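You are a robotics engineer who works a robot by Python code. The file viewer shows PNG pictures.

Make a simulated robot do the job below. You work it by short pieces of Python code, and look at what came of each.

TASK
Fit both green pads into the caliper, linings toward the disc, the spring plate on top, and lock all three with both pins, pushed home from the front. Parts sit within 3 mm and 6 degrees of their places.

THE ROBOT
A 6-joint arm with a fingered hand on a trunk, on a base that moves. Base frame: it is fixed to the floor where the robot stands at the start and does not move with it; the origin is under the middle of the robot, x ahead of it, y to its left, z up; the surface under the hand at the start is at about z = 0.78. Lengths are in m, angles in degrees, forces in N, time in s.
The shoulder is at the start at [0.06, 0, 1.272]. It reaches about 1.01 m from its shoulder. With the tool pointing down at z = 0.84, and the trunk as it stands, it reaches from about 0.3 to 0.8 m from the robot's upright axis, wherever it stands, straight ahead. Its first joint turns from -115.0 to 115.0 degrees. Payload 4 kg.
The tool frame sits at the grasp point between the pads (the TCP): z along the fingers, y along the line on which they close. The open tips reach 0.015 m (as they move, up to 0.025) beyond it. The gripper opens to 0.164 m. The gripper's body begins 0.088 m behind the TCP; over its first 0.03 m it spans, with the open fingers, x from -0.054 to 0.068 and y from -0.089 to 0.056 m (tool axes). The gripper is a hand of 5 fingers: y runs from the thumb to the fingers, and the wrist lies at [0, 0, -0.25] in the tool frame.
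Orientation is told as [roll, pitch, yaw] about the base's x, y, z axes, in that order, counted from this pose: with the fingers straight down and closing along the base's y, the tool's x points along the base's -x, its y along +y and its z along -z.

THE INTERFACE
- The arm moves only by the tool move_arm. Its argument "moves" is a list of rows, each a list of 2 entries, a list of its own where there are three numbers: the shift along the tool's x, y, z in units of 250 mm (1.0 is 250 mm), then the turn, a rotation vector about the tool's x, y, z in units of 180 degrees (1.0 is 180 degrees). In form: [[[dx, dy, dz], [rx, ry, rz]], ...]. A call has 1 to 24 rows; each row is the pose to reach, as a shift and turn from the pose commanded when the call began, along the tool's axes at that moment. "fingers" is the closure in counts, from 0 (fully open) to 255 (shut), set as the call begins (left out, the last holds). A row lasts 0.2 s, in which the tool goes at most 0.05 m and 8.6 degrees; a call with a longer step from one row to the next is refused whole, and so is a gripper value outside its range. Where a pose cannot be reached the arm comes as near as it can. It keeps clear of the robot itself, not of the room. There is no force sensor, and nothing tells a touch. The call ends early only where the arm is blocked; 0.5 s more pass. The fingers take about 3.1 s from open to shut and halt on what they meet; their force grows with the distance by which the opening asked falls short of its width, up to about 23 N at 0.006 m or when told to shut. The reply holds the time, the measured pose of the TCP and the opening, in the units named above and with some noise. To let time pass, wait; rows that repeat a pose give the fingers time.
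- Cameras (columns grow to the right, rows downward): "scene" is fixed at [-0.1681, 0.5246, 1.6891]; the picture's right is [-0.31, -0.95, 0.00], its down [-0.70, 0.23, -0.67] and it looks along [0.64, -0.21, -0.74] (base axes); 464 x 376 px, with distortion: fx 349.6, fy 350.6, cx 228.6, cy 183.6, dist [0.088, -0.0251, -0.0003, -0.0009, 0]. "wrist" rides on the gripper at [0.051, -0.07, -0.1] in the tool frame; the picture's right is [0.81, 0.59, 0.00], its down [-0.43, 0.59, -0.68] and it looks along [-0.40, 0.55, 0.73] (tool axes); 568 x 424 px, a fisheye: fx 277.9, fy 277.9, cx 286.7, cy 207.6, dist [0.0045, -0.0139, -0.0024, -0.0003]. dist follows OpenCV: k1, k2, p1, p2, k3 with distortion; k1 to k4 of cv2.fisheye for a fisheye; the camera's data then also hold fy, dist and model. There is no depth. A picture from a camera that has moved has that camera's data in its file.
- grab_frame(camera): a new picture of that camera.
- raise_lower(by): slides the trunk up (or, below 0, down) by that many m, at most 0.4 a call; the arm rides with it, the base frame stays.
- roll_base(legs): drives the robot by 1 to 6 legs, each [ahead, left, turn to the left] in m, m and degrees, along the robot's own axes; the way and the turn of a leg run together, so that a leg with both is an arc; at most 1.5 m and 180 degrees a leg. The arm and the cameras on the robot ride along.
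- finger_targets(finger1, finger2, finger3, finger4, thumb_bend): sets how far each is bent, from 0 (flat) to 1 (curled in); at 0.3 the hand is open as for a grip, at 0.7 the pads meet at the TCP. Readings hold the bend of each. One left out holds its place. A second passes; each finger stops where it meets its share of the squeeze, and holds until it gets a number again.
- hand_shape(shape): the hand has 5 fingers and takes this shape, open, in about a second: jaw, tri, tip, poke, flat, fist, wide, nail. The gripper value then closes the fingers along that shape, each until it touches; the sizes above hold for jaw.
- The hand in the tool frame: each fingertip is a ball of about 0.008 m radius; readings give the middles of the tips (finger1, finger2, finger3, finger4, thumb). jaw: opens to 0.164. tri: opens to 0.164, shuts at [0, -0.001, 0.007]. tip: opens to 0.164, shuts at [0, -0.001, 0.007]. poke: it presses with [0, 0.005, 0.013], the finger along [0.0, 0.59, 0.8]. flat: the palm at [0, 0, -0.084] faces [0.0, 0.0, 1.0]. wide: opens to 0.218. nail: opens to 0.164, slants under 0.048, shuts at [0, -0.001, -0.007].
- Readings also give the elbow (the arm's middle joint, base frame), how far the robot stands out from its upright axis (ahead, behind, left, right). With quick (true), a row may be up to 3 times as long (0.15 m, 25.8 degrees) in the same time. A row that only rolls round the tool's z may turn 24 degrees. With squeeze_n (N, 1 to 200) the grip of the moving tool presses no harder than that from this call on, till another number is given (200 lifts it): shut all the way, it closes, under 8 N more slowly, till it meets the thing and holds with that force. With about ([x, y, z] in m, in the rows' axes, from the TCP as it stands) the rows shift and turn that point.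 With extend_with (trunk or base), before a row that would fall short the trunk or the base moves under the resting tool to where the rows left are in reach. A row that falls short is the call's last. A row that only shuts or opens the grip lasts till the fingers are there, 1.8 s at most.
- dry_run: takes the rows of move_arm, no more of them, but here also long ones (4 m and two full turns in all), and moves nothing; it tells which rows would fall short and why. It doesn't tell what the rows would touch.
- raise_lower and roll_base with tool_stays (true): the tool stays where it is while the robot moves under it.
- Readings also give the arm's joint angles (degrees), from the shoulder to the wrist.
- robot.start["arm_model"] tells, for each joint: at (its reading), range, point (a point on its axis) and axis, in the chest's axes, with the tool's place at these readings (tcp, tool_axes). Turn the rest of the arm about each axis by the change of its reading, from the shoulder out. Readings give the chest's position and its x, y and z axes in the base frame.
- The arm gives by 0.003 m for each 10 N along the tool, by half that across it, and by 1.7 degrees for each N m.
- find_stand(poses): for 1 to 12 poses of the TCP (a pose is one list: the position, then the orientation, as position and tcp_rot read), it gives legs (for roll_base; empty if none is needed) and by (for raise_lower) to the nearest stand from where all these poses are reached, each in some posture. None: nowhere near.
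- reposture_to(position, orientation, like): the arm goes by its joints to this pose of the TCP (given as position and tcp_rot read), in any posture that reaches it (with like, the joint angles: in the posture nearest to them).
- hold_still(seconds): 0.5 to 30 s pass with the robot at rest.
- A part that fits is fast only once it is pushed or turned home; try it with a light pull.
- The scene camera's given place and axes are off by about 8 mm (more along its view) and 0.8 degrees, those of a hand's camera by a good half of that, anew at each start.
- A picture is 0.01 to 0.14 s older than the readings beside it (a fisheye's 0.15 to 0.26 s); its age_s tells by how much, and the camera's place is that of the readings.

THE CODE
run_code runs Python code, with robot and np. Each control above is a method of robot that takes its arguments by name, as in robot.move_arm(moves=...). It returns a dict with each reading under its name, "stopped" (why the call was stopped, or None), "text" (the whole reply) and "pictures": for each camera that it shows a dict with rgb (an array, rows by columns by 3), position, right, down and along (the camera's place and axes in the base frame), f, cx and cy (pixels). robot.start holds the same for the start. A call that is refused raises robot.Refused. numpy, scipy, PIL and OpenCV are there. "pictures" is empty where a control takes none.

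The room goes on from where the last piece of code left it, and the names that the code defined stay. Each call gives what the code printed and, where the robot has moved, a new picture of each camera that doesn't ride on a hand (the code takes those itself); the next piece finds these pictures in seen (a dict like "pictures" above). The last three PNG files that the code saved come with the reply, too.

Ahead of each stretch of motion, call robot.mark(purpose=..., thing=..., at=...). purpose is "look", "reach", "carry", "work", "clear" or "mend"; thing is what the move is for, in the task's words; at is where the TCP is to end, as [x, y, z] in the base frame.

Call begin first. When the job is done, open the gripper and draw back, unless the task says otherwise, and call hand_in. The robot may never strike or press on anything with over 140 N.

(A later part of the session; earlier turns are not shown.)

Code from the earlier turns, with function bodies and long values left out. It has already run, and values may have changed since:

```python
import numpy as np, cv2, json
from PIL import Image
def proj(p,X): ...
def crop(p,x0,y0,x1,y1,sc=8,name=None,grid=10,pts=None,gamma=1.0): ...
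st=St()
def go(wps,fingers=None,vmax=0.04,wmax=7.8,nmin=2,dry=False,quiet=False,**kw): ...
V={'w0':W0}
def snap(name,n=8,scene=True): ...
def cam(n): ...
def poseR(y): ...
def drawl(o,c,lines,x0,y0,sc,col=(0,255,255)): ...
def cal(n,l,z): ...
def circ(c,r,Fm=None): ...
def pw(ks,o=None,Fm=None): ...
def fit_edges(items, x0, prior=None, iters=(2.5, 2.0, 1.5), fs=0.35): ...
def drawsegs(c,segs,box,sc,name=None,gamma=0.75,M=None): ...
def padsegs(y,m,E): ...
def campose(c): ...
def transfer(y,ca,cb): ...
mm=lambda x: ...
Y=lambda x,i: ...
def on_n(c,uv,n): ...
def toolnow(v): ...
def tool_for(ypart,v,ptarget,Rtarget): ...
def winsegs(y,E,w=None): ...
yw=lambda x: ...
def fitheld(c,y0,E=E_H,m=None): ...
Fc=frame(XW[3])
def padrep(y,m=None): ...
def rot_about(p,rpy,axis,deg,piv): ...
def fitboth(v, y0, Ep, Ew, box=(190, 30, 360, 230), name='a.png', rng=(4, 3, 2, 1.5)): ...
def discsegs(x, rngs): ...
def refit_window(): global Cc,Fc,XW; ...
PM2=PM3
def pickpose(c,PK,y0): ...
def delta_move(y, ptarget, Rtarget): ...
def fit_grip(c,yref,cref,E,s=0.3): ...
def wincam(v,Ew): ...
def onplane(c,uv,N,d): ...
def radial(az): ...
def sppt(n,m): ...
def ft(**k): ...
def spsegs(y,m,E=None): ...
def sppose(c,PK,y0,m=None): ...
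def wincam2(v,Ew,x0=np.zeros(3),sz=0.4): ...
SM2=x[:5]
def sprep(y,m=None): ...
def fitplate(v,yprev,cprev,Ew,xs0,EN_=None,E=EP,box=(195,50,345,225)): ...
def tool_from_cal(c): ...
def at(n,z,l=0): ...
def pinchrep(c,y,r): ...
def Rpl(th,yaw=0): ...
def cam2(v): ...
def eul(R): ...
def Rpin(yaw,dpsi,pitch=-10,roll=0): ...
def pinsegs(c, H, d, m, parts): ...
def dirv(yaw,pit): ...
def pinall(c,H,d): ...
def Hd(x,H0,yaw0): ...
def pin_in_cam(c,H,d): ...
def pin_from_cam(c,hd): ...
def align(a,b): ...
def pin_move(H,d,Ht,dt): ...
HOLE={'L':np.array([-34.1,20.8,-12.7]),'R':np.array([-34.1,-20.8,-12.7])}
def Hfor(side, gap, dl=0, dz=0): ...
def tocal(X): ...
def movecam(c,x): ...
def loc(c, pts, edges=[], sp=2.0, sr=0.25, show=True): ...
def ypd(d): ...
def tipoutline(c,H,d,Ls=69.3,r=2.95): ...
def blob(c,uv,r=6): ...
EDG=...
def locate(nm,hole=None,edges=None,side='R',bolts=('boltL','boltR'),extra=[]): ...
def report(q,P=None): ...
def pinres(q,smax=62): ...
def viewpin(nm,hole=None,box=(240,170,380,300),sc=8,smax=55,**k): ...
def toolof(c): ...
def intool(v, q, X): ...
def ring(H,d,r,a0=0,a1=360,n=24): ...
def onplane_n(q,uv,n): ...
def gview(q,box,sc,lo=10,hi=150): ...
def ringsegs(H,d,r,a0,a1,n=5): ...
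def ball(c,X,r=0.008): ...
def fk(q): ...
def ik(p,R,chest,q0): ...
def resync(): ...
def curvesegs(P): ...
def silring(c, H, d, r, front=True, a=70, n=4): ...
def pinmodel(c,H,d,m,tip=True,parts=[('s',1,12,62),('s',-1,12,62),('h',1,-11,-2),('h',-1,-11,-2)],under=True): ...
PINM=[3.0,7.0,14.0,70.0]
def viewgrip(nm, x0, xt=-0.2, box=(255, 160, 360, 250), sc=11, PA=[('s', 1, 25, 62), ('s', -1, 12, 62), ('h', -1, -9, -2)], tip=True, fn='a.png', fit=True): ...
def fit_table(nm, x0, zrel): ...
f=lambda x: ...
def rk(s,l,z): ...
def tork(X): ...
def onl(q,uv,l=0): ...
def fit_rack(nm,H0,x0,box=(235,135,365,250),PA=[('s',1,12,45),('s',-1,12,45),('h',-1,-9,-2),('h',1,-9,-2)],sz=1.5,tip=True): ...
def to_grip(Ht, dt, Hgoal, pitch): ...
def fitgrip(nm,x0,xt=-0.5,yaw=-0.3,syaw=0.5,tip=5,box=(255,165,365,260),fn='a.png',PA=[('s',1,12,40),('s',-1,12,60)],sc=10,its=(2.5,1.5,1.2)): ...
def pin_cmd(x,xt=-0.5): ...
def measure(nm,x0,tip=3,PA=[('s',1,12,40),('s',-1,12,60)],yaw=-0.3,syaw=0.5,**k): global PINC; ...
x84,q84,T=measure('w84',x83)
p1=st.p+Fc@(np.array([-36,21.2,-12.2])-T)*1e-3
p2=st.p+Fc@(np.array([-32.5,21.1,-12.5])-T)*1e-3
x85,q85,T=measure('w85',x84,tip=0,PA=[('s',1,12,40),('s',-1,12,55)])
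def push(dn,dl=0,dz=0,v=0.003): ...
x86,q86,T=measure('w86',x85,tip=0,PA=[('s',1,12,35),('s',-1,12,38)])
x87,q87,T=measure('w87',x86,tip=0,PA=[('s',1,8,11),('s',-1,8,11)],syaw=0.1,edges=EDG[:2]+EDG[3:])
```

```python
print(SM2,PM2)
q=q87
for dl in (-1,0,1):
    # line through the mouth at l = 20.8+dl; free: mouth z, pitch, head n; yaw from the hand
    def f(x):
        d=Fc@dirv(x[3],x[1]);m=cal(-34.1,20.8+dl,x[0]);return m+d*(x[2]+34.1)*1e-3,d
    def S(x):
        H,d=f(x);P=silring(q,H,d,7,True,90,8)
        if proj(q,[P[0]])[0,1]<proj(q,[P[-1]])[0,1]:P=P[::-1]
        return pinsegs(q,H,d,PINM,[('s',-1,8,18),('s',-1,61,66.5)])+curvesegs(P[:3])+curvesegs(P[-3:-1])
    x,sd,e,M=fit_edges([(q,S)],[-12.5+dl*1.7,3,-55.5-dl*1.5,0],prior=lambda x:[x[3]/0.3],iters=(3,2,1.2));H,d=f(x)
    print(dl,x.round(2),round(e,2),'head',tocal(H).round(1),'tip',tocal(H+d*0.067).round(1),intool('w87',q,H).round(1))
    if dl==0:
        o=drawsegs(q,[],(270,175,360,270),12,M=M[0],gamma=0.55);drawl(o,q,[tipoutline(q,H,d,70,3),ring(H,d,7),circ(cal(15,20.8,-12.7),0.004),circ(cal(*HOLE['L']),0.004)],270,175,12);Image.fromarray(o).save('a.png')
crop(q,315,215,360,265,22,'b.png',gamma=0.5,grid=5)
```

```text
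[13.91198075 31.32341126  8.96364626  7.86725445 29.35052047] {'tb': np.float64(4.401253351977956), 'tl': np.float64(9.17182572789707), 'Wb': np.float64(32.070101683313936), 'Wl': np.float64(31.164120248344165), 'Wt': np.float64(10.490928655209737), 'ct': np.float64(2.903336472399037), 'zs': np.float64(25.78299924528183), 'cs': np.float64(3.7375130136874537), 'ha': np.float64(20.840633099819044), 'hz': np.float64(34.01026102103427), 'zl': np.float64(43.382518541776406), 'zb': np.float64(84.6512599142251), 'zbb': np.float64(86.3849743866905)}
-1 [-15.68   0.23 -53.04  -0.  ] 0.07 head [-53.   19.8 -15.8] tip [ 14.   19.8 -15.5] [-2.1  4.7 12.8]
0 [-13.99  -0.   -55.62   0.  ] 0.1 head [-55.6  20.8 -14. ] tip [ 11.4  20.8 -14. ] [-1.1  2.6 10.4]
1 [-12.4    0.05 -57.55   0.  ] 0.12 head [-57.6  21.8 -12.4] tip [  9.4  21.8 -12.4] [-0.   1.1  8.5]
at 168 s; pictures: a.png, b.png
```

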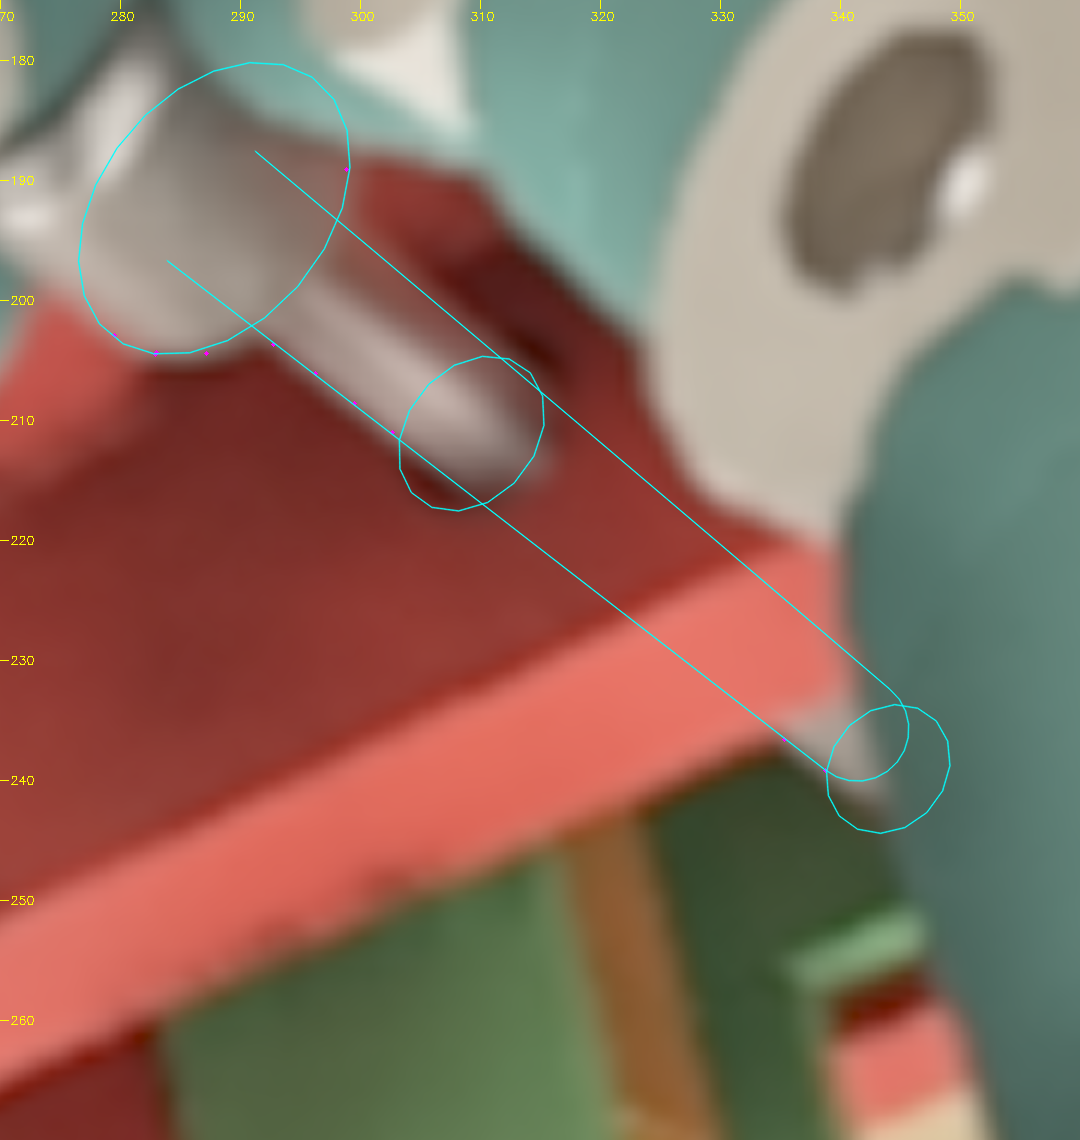

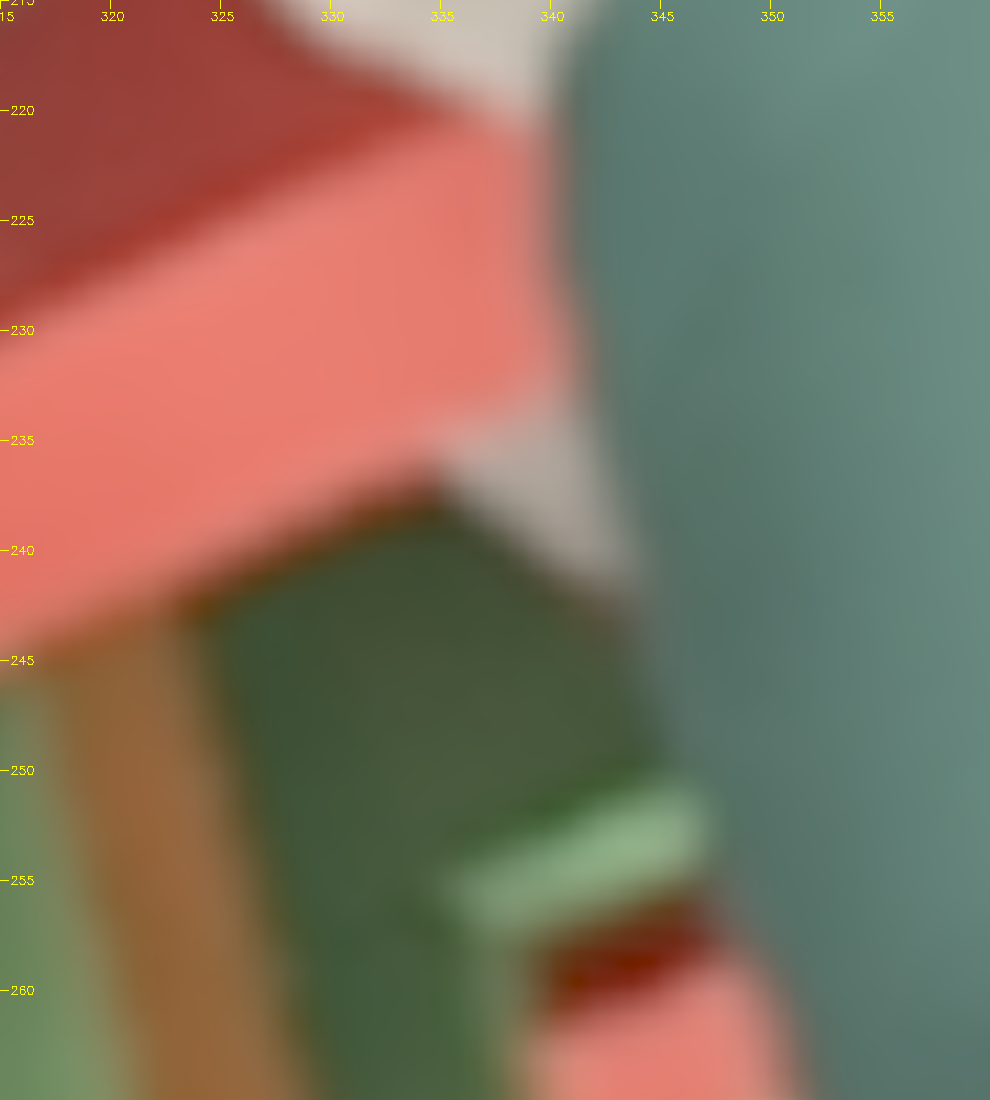

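```python
robot.mark(purpose='mend',thing='pin',at=[float(a) for a in st.p+Fc@np.array([-0.0095,0,0.001])])
push(-9.5,0.3,1.0,v=0.004)
snap('88',n=12)
def fitin(nm,x0,far=(61,66.5),near=(8,18),tip=0,box=(270,175,360,270),edges=None,dls=(-0.7,0,0.7),side='L'):
    q,M=locate(nm,edges=EDG[:2]+EDG[3:] if edges is None else edges);l0=HOLE[side][1]
    for dl in dls:
        def f(x):
            d=Fc@dirv(x[3],x[1]);m=cal(-34.1,l0+dl,x[0]);return m+d*(x[2]+34.1)*1e-3,d
        def S(x):
            H,d=f(x);P=silring(q,H,d,7,True,90,8)
            if proj(q,[P[0]])[0,1]<proj(q,[P[-1]])[0,1]:P=P[::-1]
            return pinsegs(q,H,d,PINM,[('s',-1,*near)]+([('s',-1,*far)] if far else []))+curvesegs(P[:3])+curvesegs(P[-3:-1])
        x,sd,e,M=fit_edges([(q,S)],np.array(x0)+[dl*1.7,0,-dl*2.2,0],prior=lambda x:[x[3]/0.3,x[1]/5],iters=(3,2,1.2));H,d=f(x)
        print(dl,x.round(2),round(e,2),'head',tocal(H).round(1),'tip',tocal(H+d*0.067).round(1),'in tool',intool(nm,q,H).round(1))
        if dl==0:
            o=drawsegs(q,[],box,12,M=M[0],gamma=0.55);drawl(o,q,[tipoutline(q,H,d,70,3),ring(H,d,7),circ(cal(15,l0,-12.7),0.004),circ(cal(*HOLE[side]),0.004)],box[0],box[1],12);Image.fromarray(o).save('a.png')
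    return q
q88=fitin('w88',[-12.7,0,-57,0])
Image.fromarray(np.hstack([crop(q,325,222,355,258,20,gamma=0.5,grid=5) for q in (q87,q88)])).save('b.png')
```

```text
169.7 meas-cmd (n,l,z) [ 2.1 -2.3 -0.5] [14.9, 0.3, -74.2] None [[0.0142, -0.002, 0.0085], [-0.0124, -0.0024, 0.0106], [-0.0005, -0.0182, 0.0075]]
loc [-0.39 -0.55  2.14 -0.18  0.07  0.11] sd [0.85 1.05 0.33 0.16 0.16 0.19] [array([-0.3, -0.1]), array([0.1, 0. ])]
-0.7 [-14.82  -0.69 -52.17   0.  ] 0.09 head [-52.2  20.1 -14.6] tip [ 14.8  20.1 -15.4] in tool [-2.2  8.  13.4]
0 [-13.71  -0.82 -54.73   0.01] 0.15 head [-54.7  20.8 -13.4] tip [ 12.3  20.8 -14.4] in tool [-1.5  5.8 11.6]
0.7 [-12.6   -0.9  -56.83   0.01] 0.17 head [-56.8  21.5 -12.2] tip [ 10.2  21.5 -13.3] in tool [-0.7  4.1  9.9]
at 170 s; pictures: scene, a.png, b.png
```

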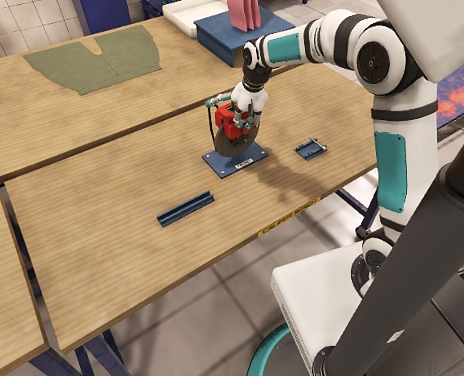

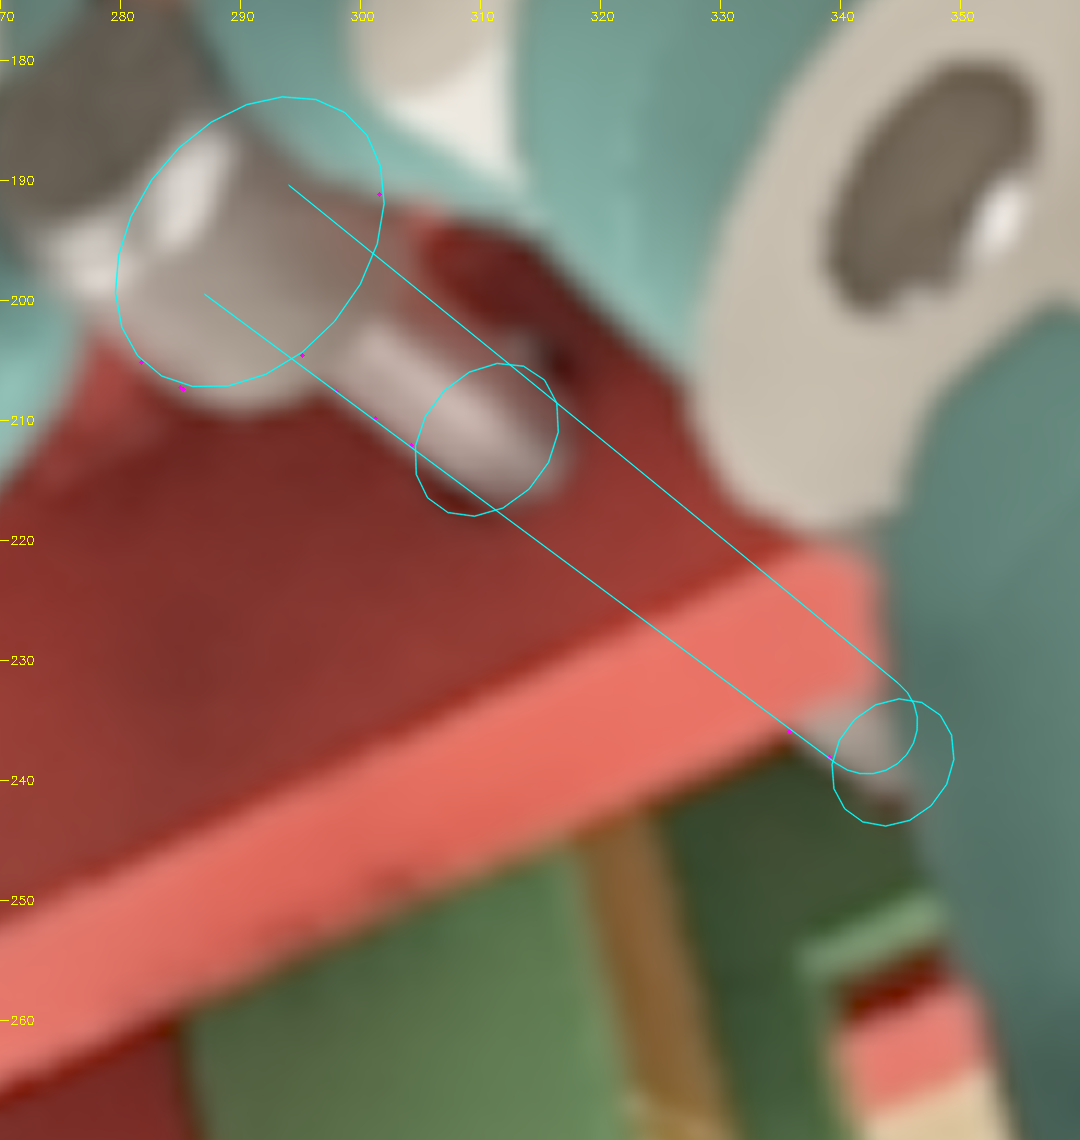

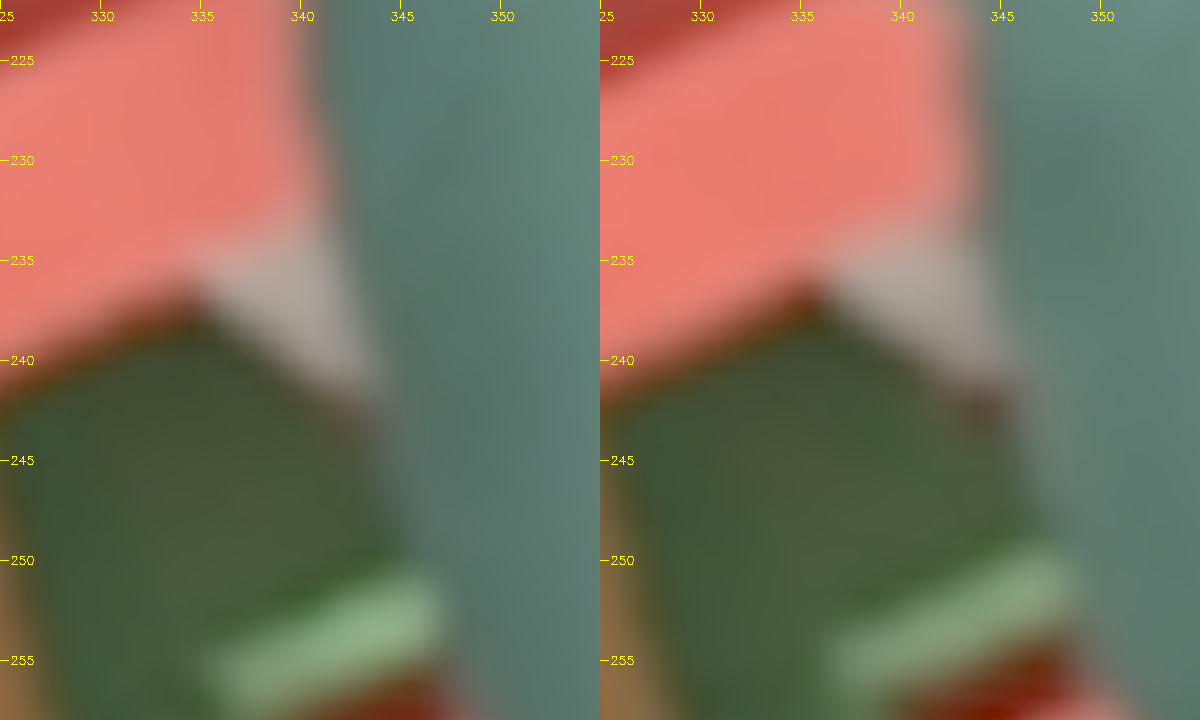

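```python
robot.mark(purpose='work',thing='pin',at=[float(a) for a in st.p+Fc@np.array([0.022,0,0.001])])
ft(finger1=0.52,finger4=0.52)
print((Fc.T@(np.array(st.r['position'])-st.p)*1000).round(1))
snap('89',n=12)
q89=fitin('w89',[-13.3,0,-51,0],far=(57,64),near=(8,14),box=(255,160,365,260),dls=(0,))
p,R=toolof(V['w89']);off=q89['position']-cam('w89')['position'];print([tocal(p+off+R@np.array(t)).round(1) for t in st.r['fingertips']])
crop(q89,200,120,420,320,5,'b.png',gamma=0.7)
```

```text
{'t': 171.0, 'position': [0.6454, 0.2114, 1.003], 'tcp_rot': [14.8, 0.3, -74.1], 'grip_width': 0.0174, 'stopped': None, 'joint angles': [-9.0, 20.0, 0.0, 99.3, 3.0, 46.0, -8.6], 'chest position': [0.0011, 0.1102, 1.0915]}
[[0.0324, -0.0096, 0.0088], [0.0691, 0.0944, -0.0101], [-0.0699, 0.0946, -0.0096], [-0.0321, -0.0104, 0.0096], [-0.0002, -0.0162, 0.0074]] [0.57, 0.04, 0.04, 0.57, 0.66]
[-0.  -1.6  0.1]
loc [ 0.45 -0.38  1.53 -0.14 -0.02  0.12] sd [0.84 1.02 0.33 0.16 0.15 0.18] [array([-0.3, -0.1]), array([0.1, 0. ])]
0 [-13.53  -0.27 -52.83   0.  ] 0.09 head [-52.8  20.8 -13.4] tip [ 14.2  20.8 -13.8] in tool [-1.4  9.4 13.7]
[array([-72.9,  54.4, -13.4]), array([22.6, 91.7, 31.5]), array([ 24.4, -47.3,  29.8]), array([-72.8, -10.1, -14.9]), array([-79.3,  21.7, -14. ])]
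at 171 s; pictures: scene, a.png, b.png
```

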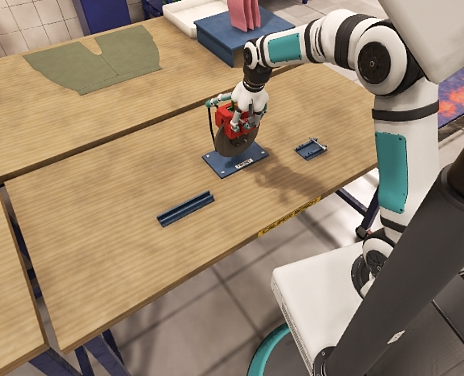

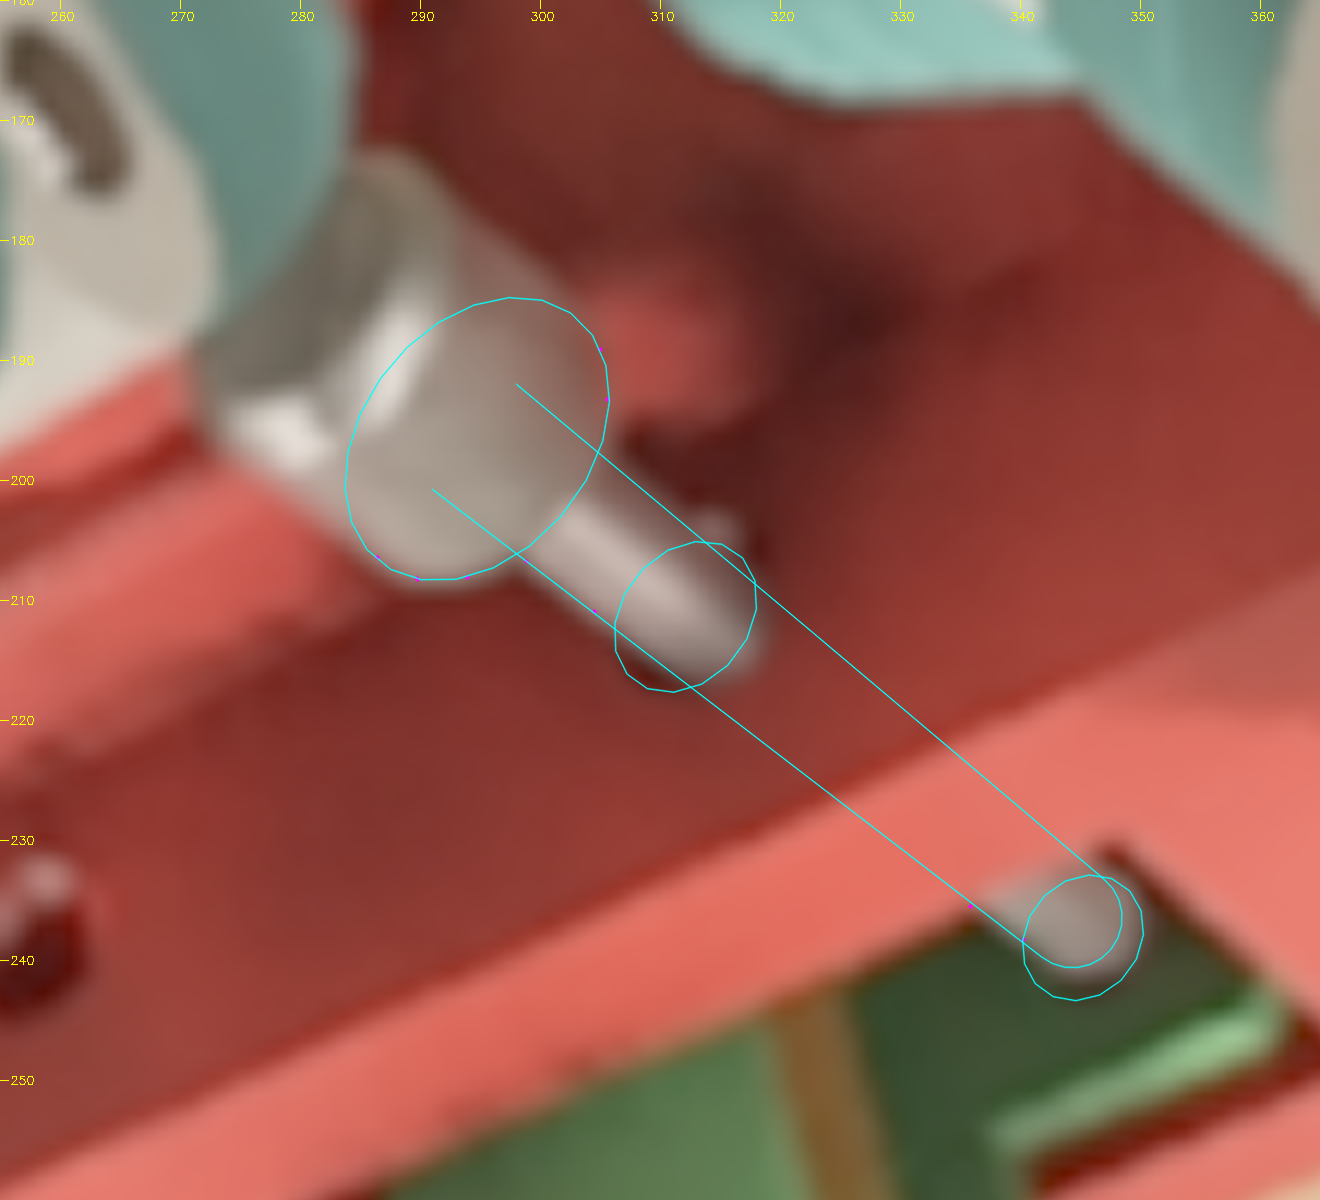

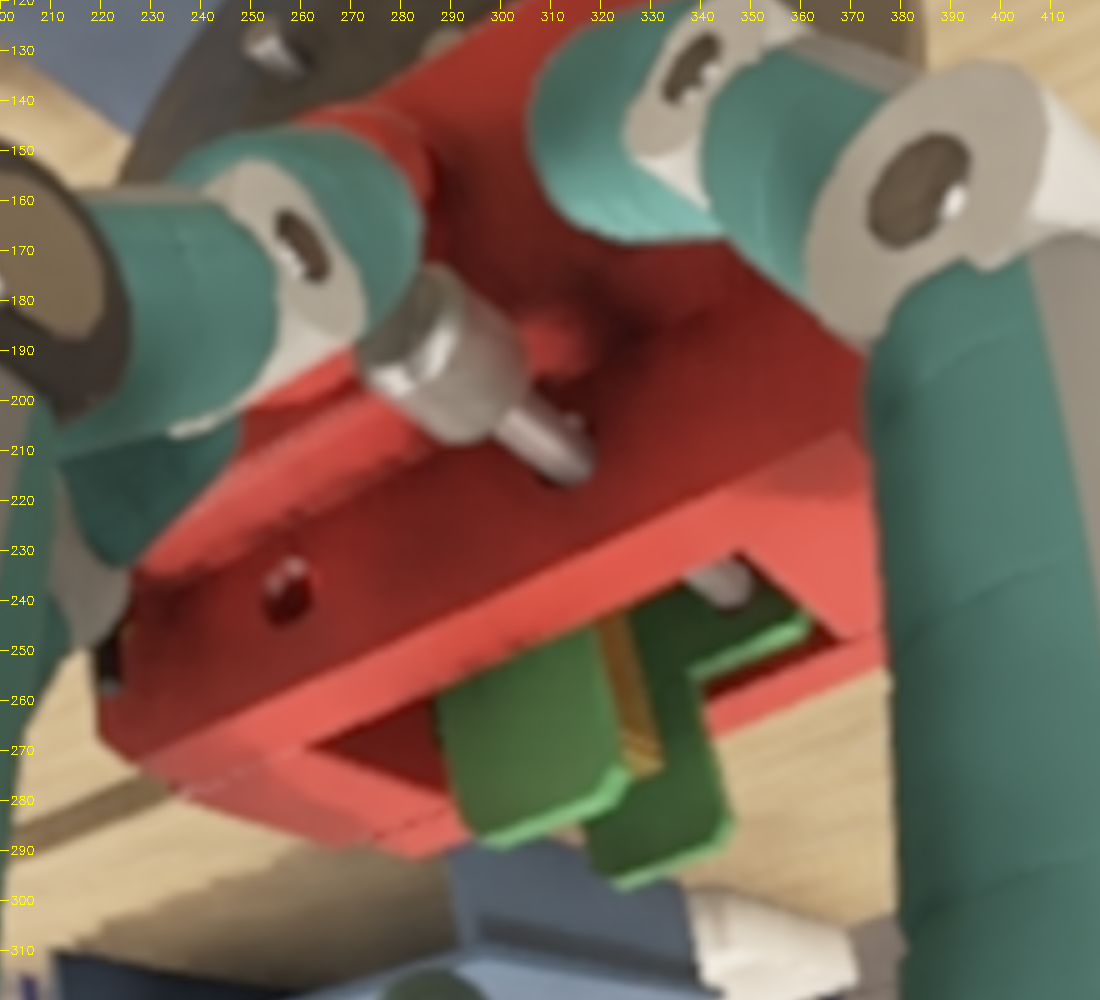

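```python
p1=st.p+Fc@np.array([2,-0.6,1.3])*1e-3;p2=st.p+Fc@np.array([12,-0.6,1.3])*1e-3
r=go([(p1,st.rpy),(p2,st.rpy)],vmax=0.003,quiet=True);print((Fc.T@(np.array(r['position'])-st.p)*1000).round(1),r['fingertips'])
snap('90',n=12)
def fingers_cal(nm,q):
    p,R=toolof(V[nm]);off=q['position']-cam(nm)['position'];print('tips',[tocal(p+off+R@np.array(t)).round(1) for t in st.r['fingertips']])
q90=fitin('w90',[-13.3,0,-45.5,0],far=(50,57),near=(8,10),box=(255,160,365,260),dls=(0,));fingers_cal('w90',q90)
crop(q90,200,120,420,320,5,'b.png',gamma=0.7);
```

```text
[-4.9 -2.  -0.2] [[0.0432, -0.0133, 0.0067], [0.0691, 0.0944, -0.0101], [-0.0699, 0.0946, -0.0096], [-0.0423, -0.0147, 0.0064], [-0.0005, -0.014, 0.0061]]
loc [-0.89 -0.23  2.15 -0.11  0.04  0.09] sd [0.83 0.99 0.31 0.15 0.15 0.18] [array([-0.3, -0.1]), array([0.1, 0. ])]
0 [-13.91   0.42 -49.13  -0.  ] 0.05 head [-49.1  20.8 -14. ] tip [ 17.9  20.8 -13.5] in tool [-0.3  5.3 13.6]
tips [array([-69.3,  64.1, -11.6]), array([30.7, 90.7, 31.3]), array([ 32.5, -48.3,  29.7]), array([-69.9, -21.4, -12.4]), array([-69.7,  20.4, -11.6])]
at 173 s; pictures: scene, a.png, b.png
```

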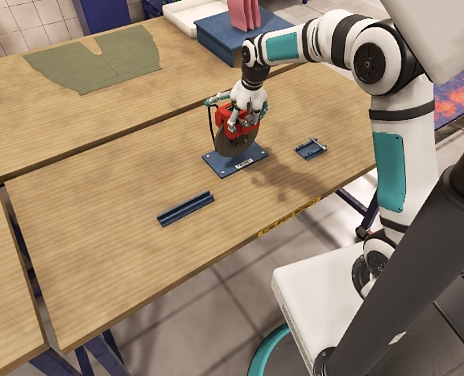

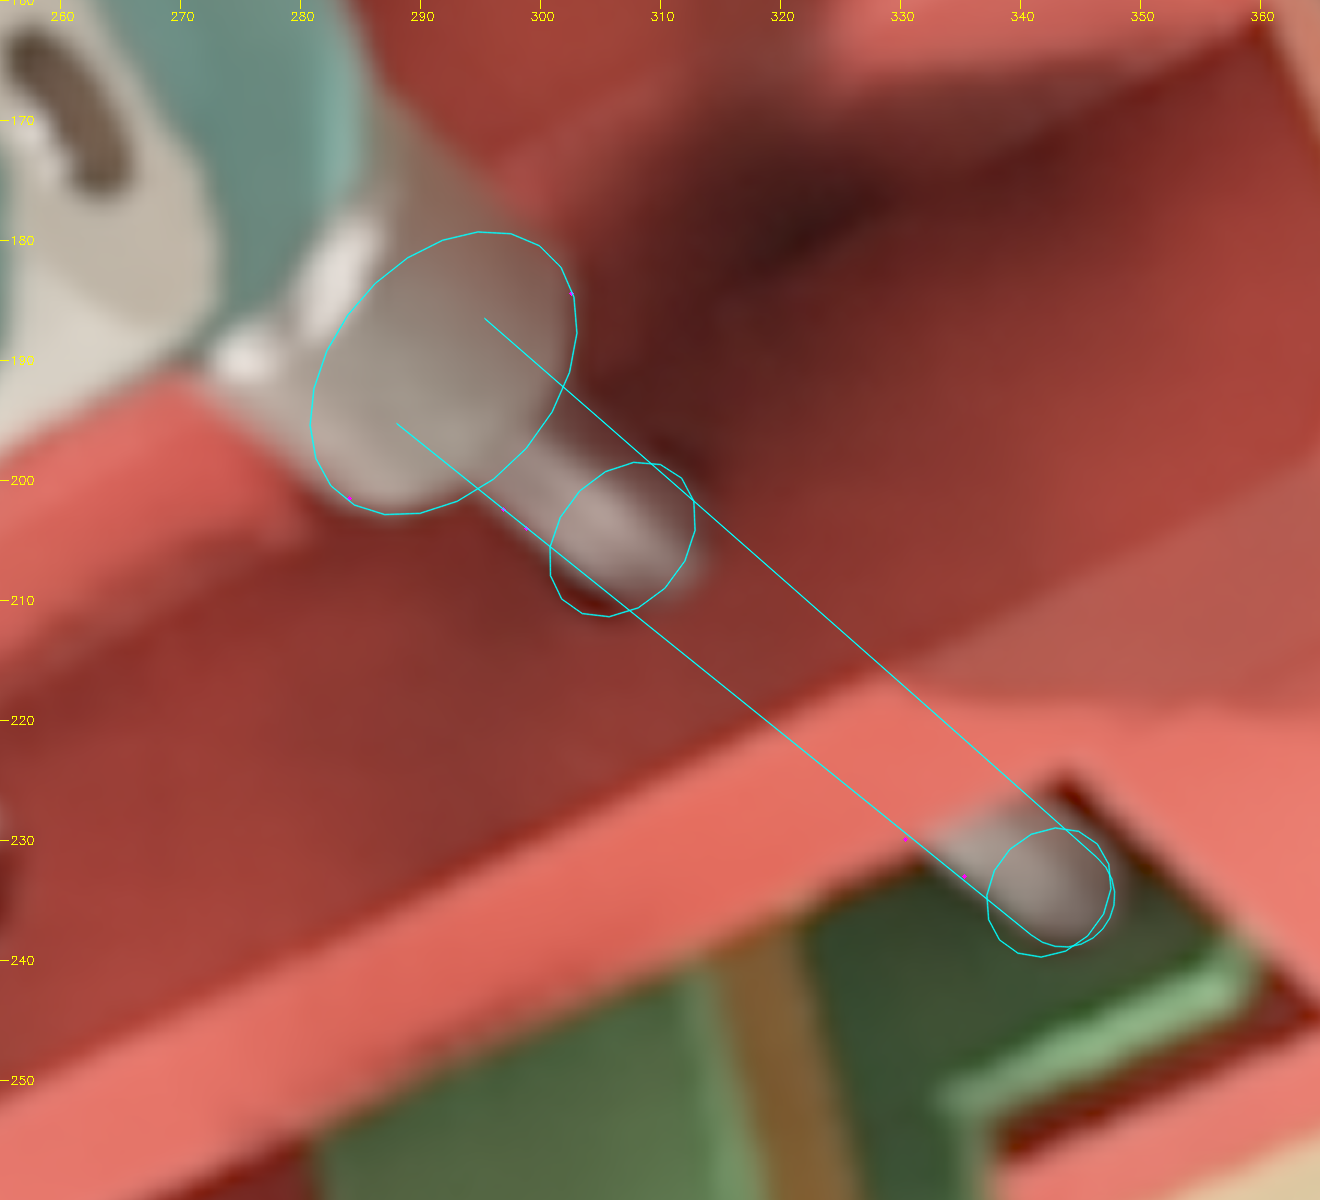

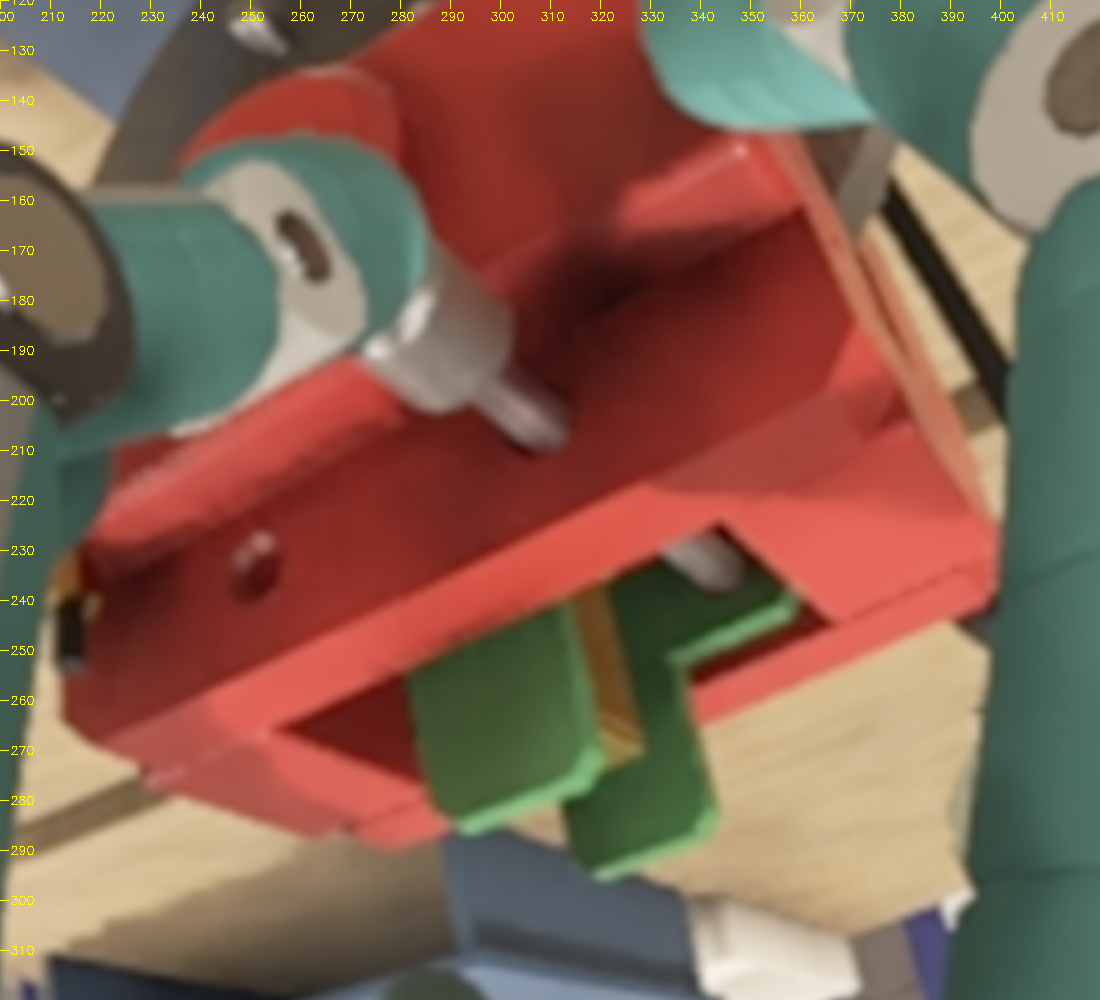

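```python
push(5,0,0,v=0.0015)
snap('91',n=12)
q91=fitin('w91',[-13.6,0,-46.5,0],far=(50,57),near=(8,10),box=(255,160,365,260),dls=(0,));fingers_cal('w91',q91)
crop(q91,200,120,420,320,5,'b.png',gamma=0.7);
```

```text
174.3 meas-cmd (n,l,z) [-4.5 -2.7 -1.9] [14.3, 0.5, -74.2] None [[0.0432, -0.0133, 0.0067], [-0.0423, -0.0147, 0.0064], [0.0002, -0.0137, 0.0046]]
loc [-1.52  0.16  3.07 -0.12  0.07  0.03] sd [0.83 0.97 0.3  0.15 0.15 0.17] [array([-0.2, -0.1]), array([0., 0.])]
0 [-13.39  -0.55 -44.19   0.  ] 0.09 head [-44.2  20.8 -13.3] tip [ 22.8  20.8 -13.9] in tool [ 0.2  4.7 12.9]
tips [array([-63.6,  63.7, -11.3]), array([36.4, 90.3, 31.6]), array([ 38.3, -48.6,  29.9]), array([-64. , -21.8, -12.1]), array([-64. ,  20.7,  -9.7])]
at 174 s; pictures: scene, a.png, b.png
```

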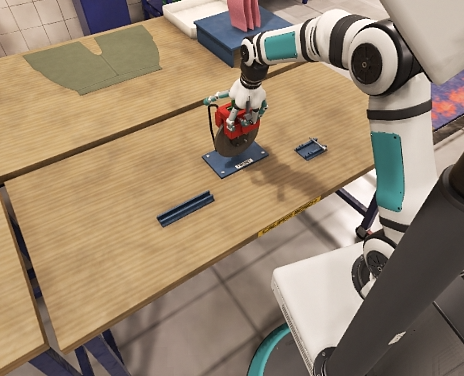

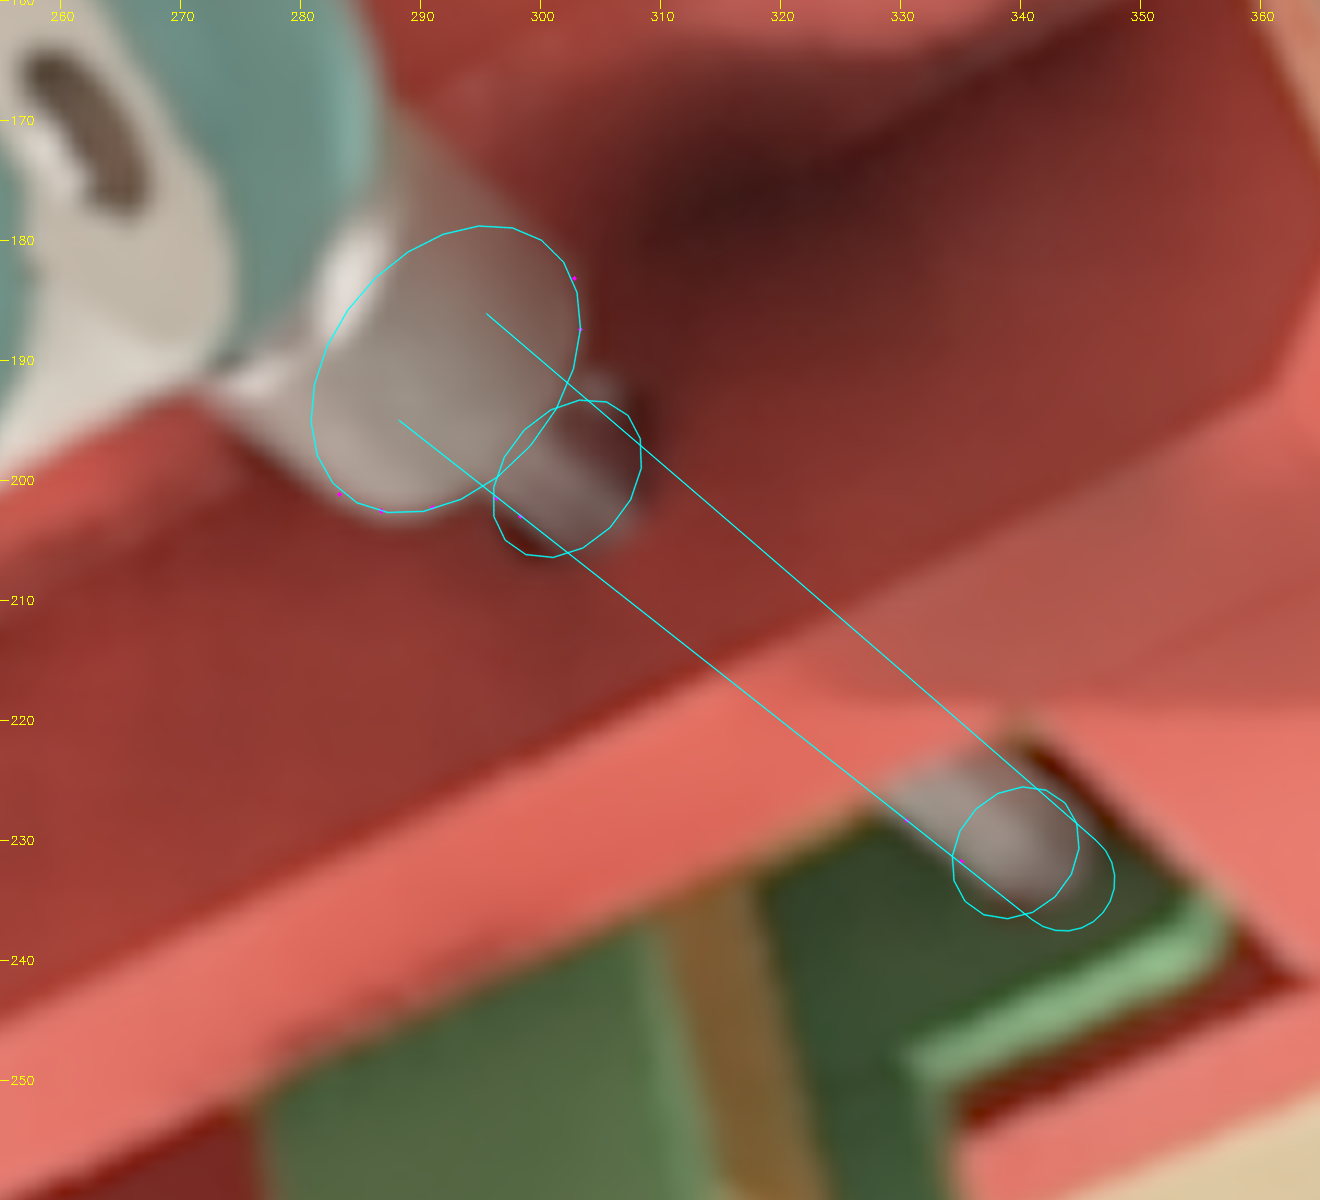

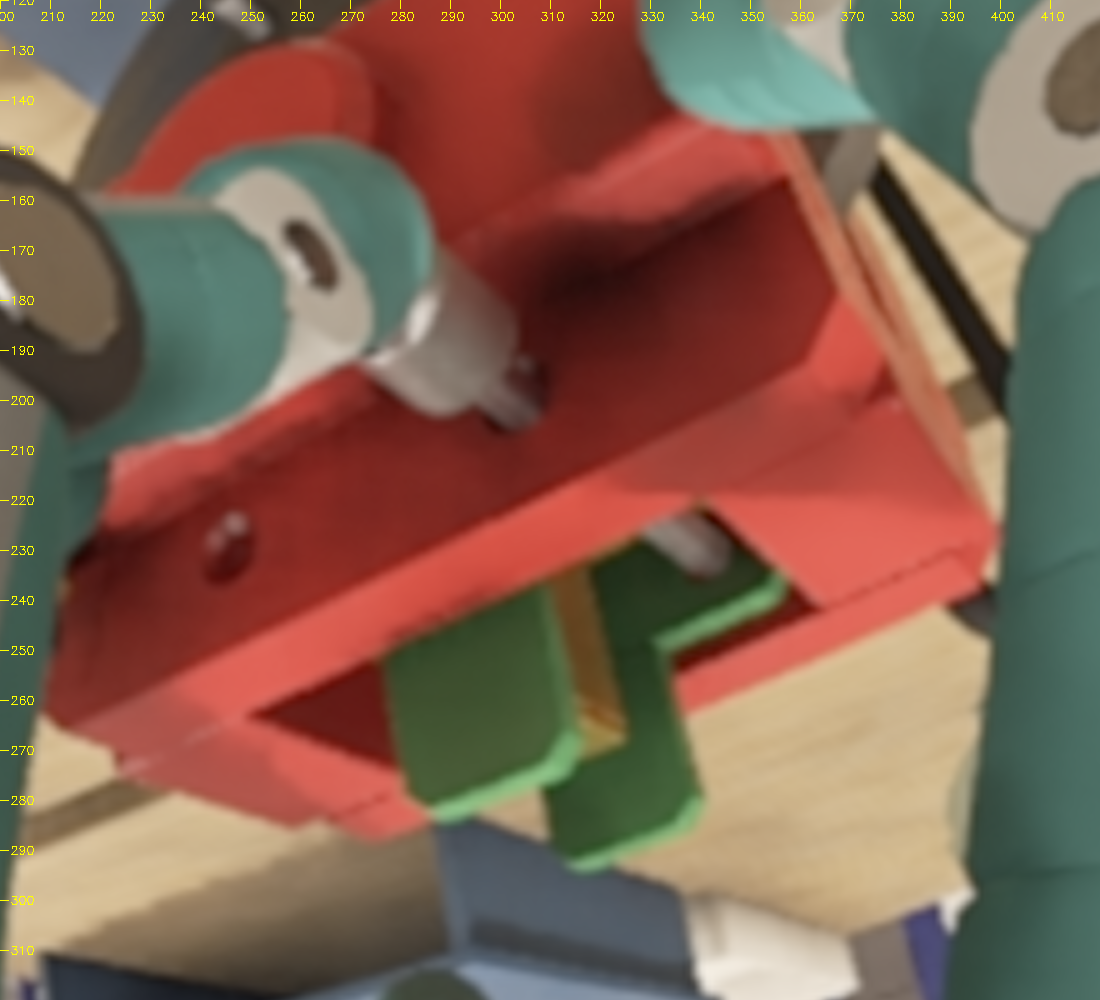

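```python
push(14,0,-1.5,v=0.003)
snap('92',n=12)
q92=fitin('w92',[-13.3,0,-35,0],far=(38,48),near=(-8,-3),box=(255,160,365,260),dls=(0,));fingers_cal('w92',q92)
crop(q92,200,120,420,320,5,'b.png',gamma=0.7);
```

```text
176.0 meas-cmd (n,l,z) [-4.1 -2.4 -0.8] [14.2, 0.4, -74.2] None [[0.0432, -0.0133, 0.0067], [-0.0423, -0.0147, 0.0064], [-0.001, -0.0158, 0.0057]]
loc [-1.43  0.13  1.79 -0.07 -0.01  0.08] sd [0.75 0.95 0.27 0.15 0.14 0.17] [array([-0.3, -0.1]), array([ 0.1, -0. ])]
0 [-12.71  -1.92 -35.71   0.01] 0.08 head [-35.7  20.8 -12.7] tip [ 31.3  20.8 -14.9] in tool [-0.3  0.  10.5]
tips [array([-50.1,  64.1, -12. ]), array([50. , 90.7, 30.7]), array([ 51.8, -48.3,  29.2]), array([-50.6, -21.4, -12.7]), array([-52.3,  19.9, -12. ])]
at 176 s; pictures: scene, a.png, b.png
```

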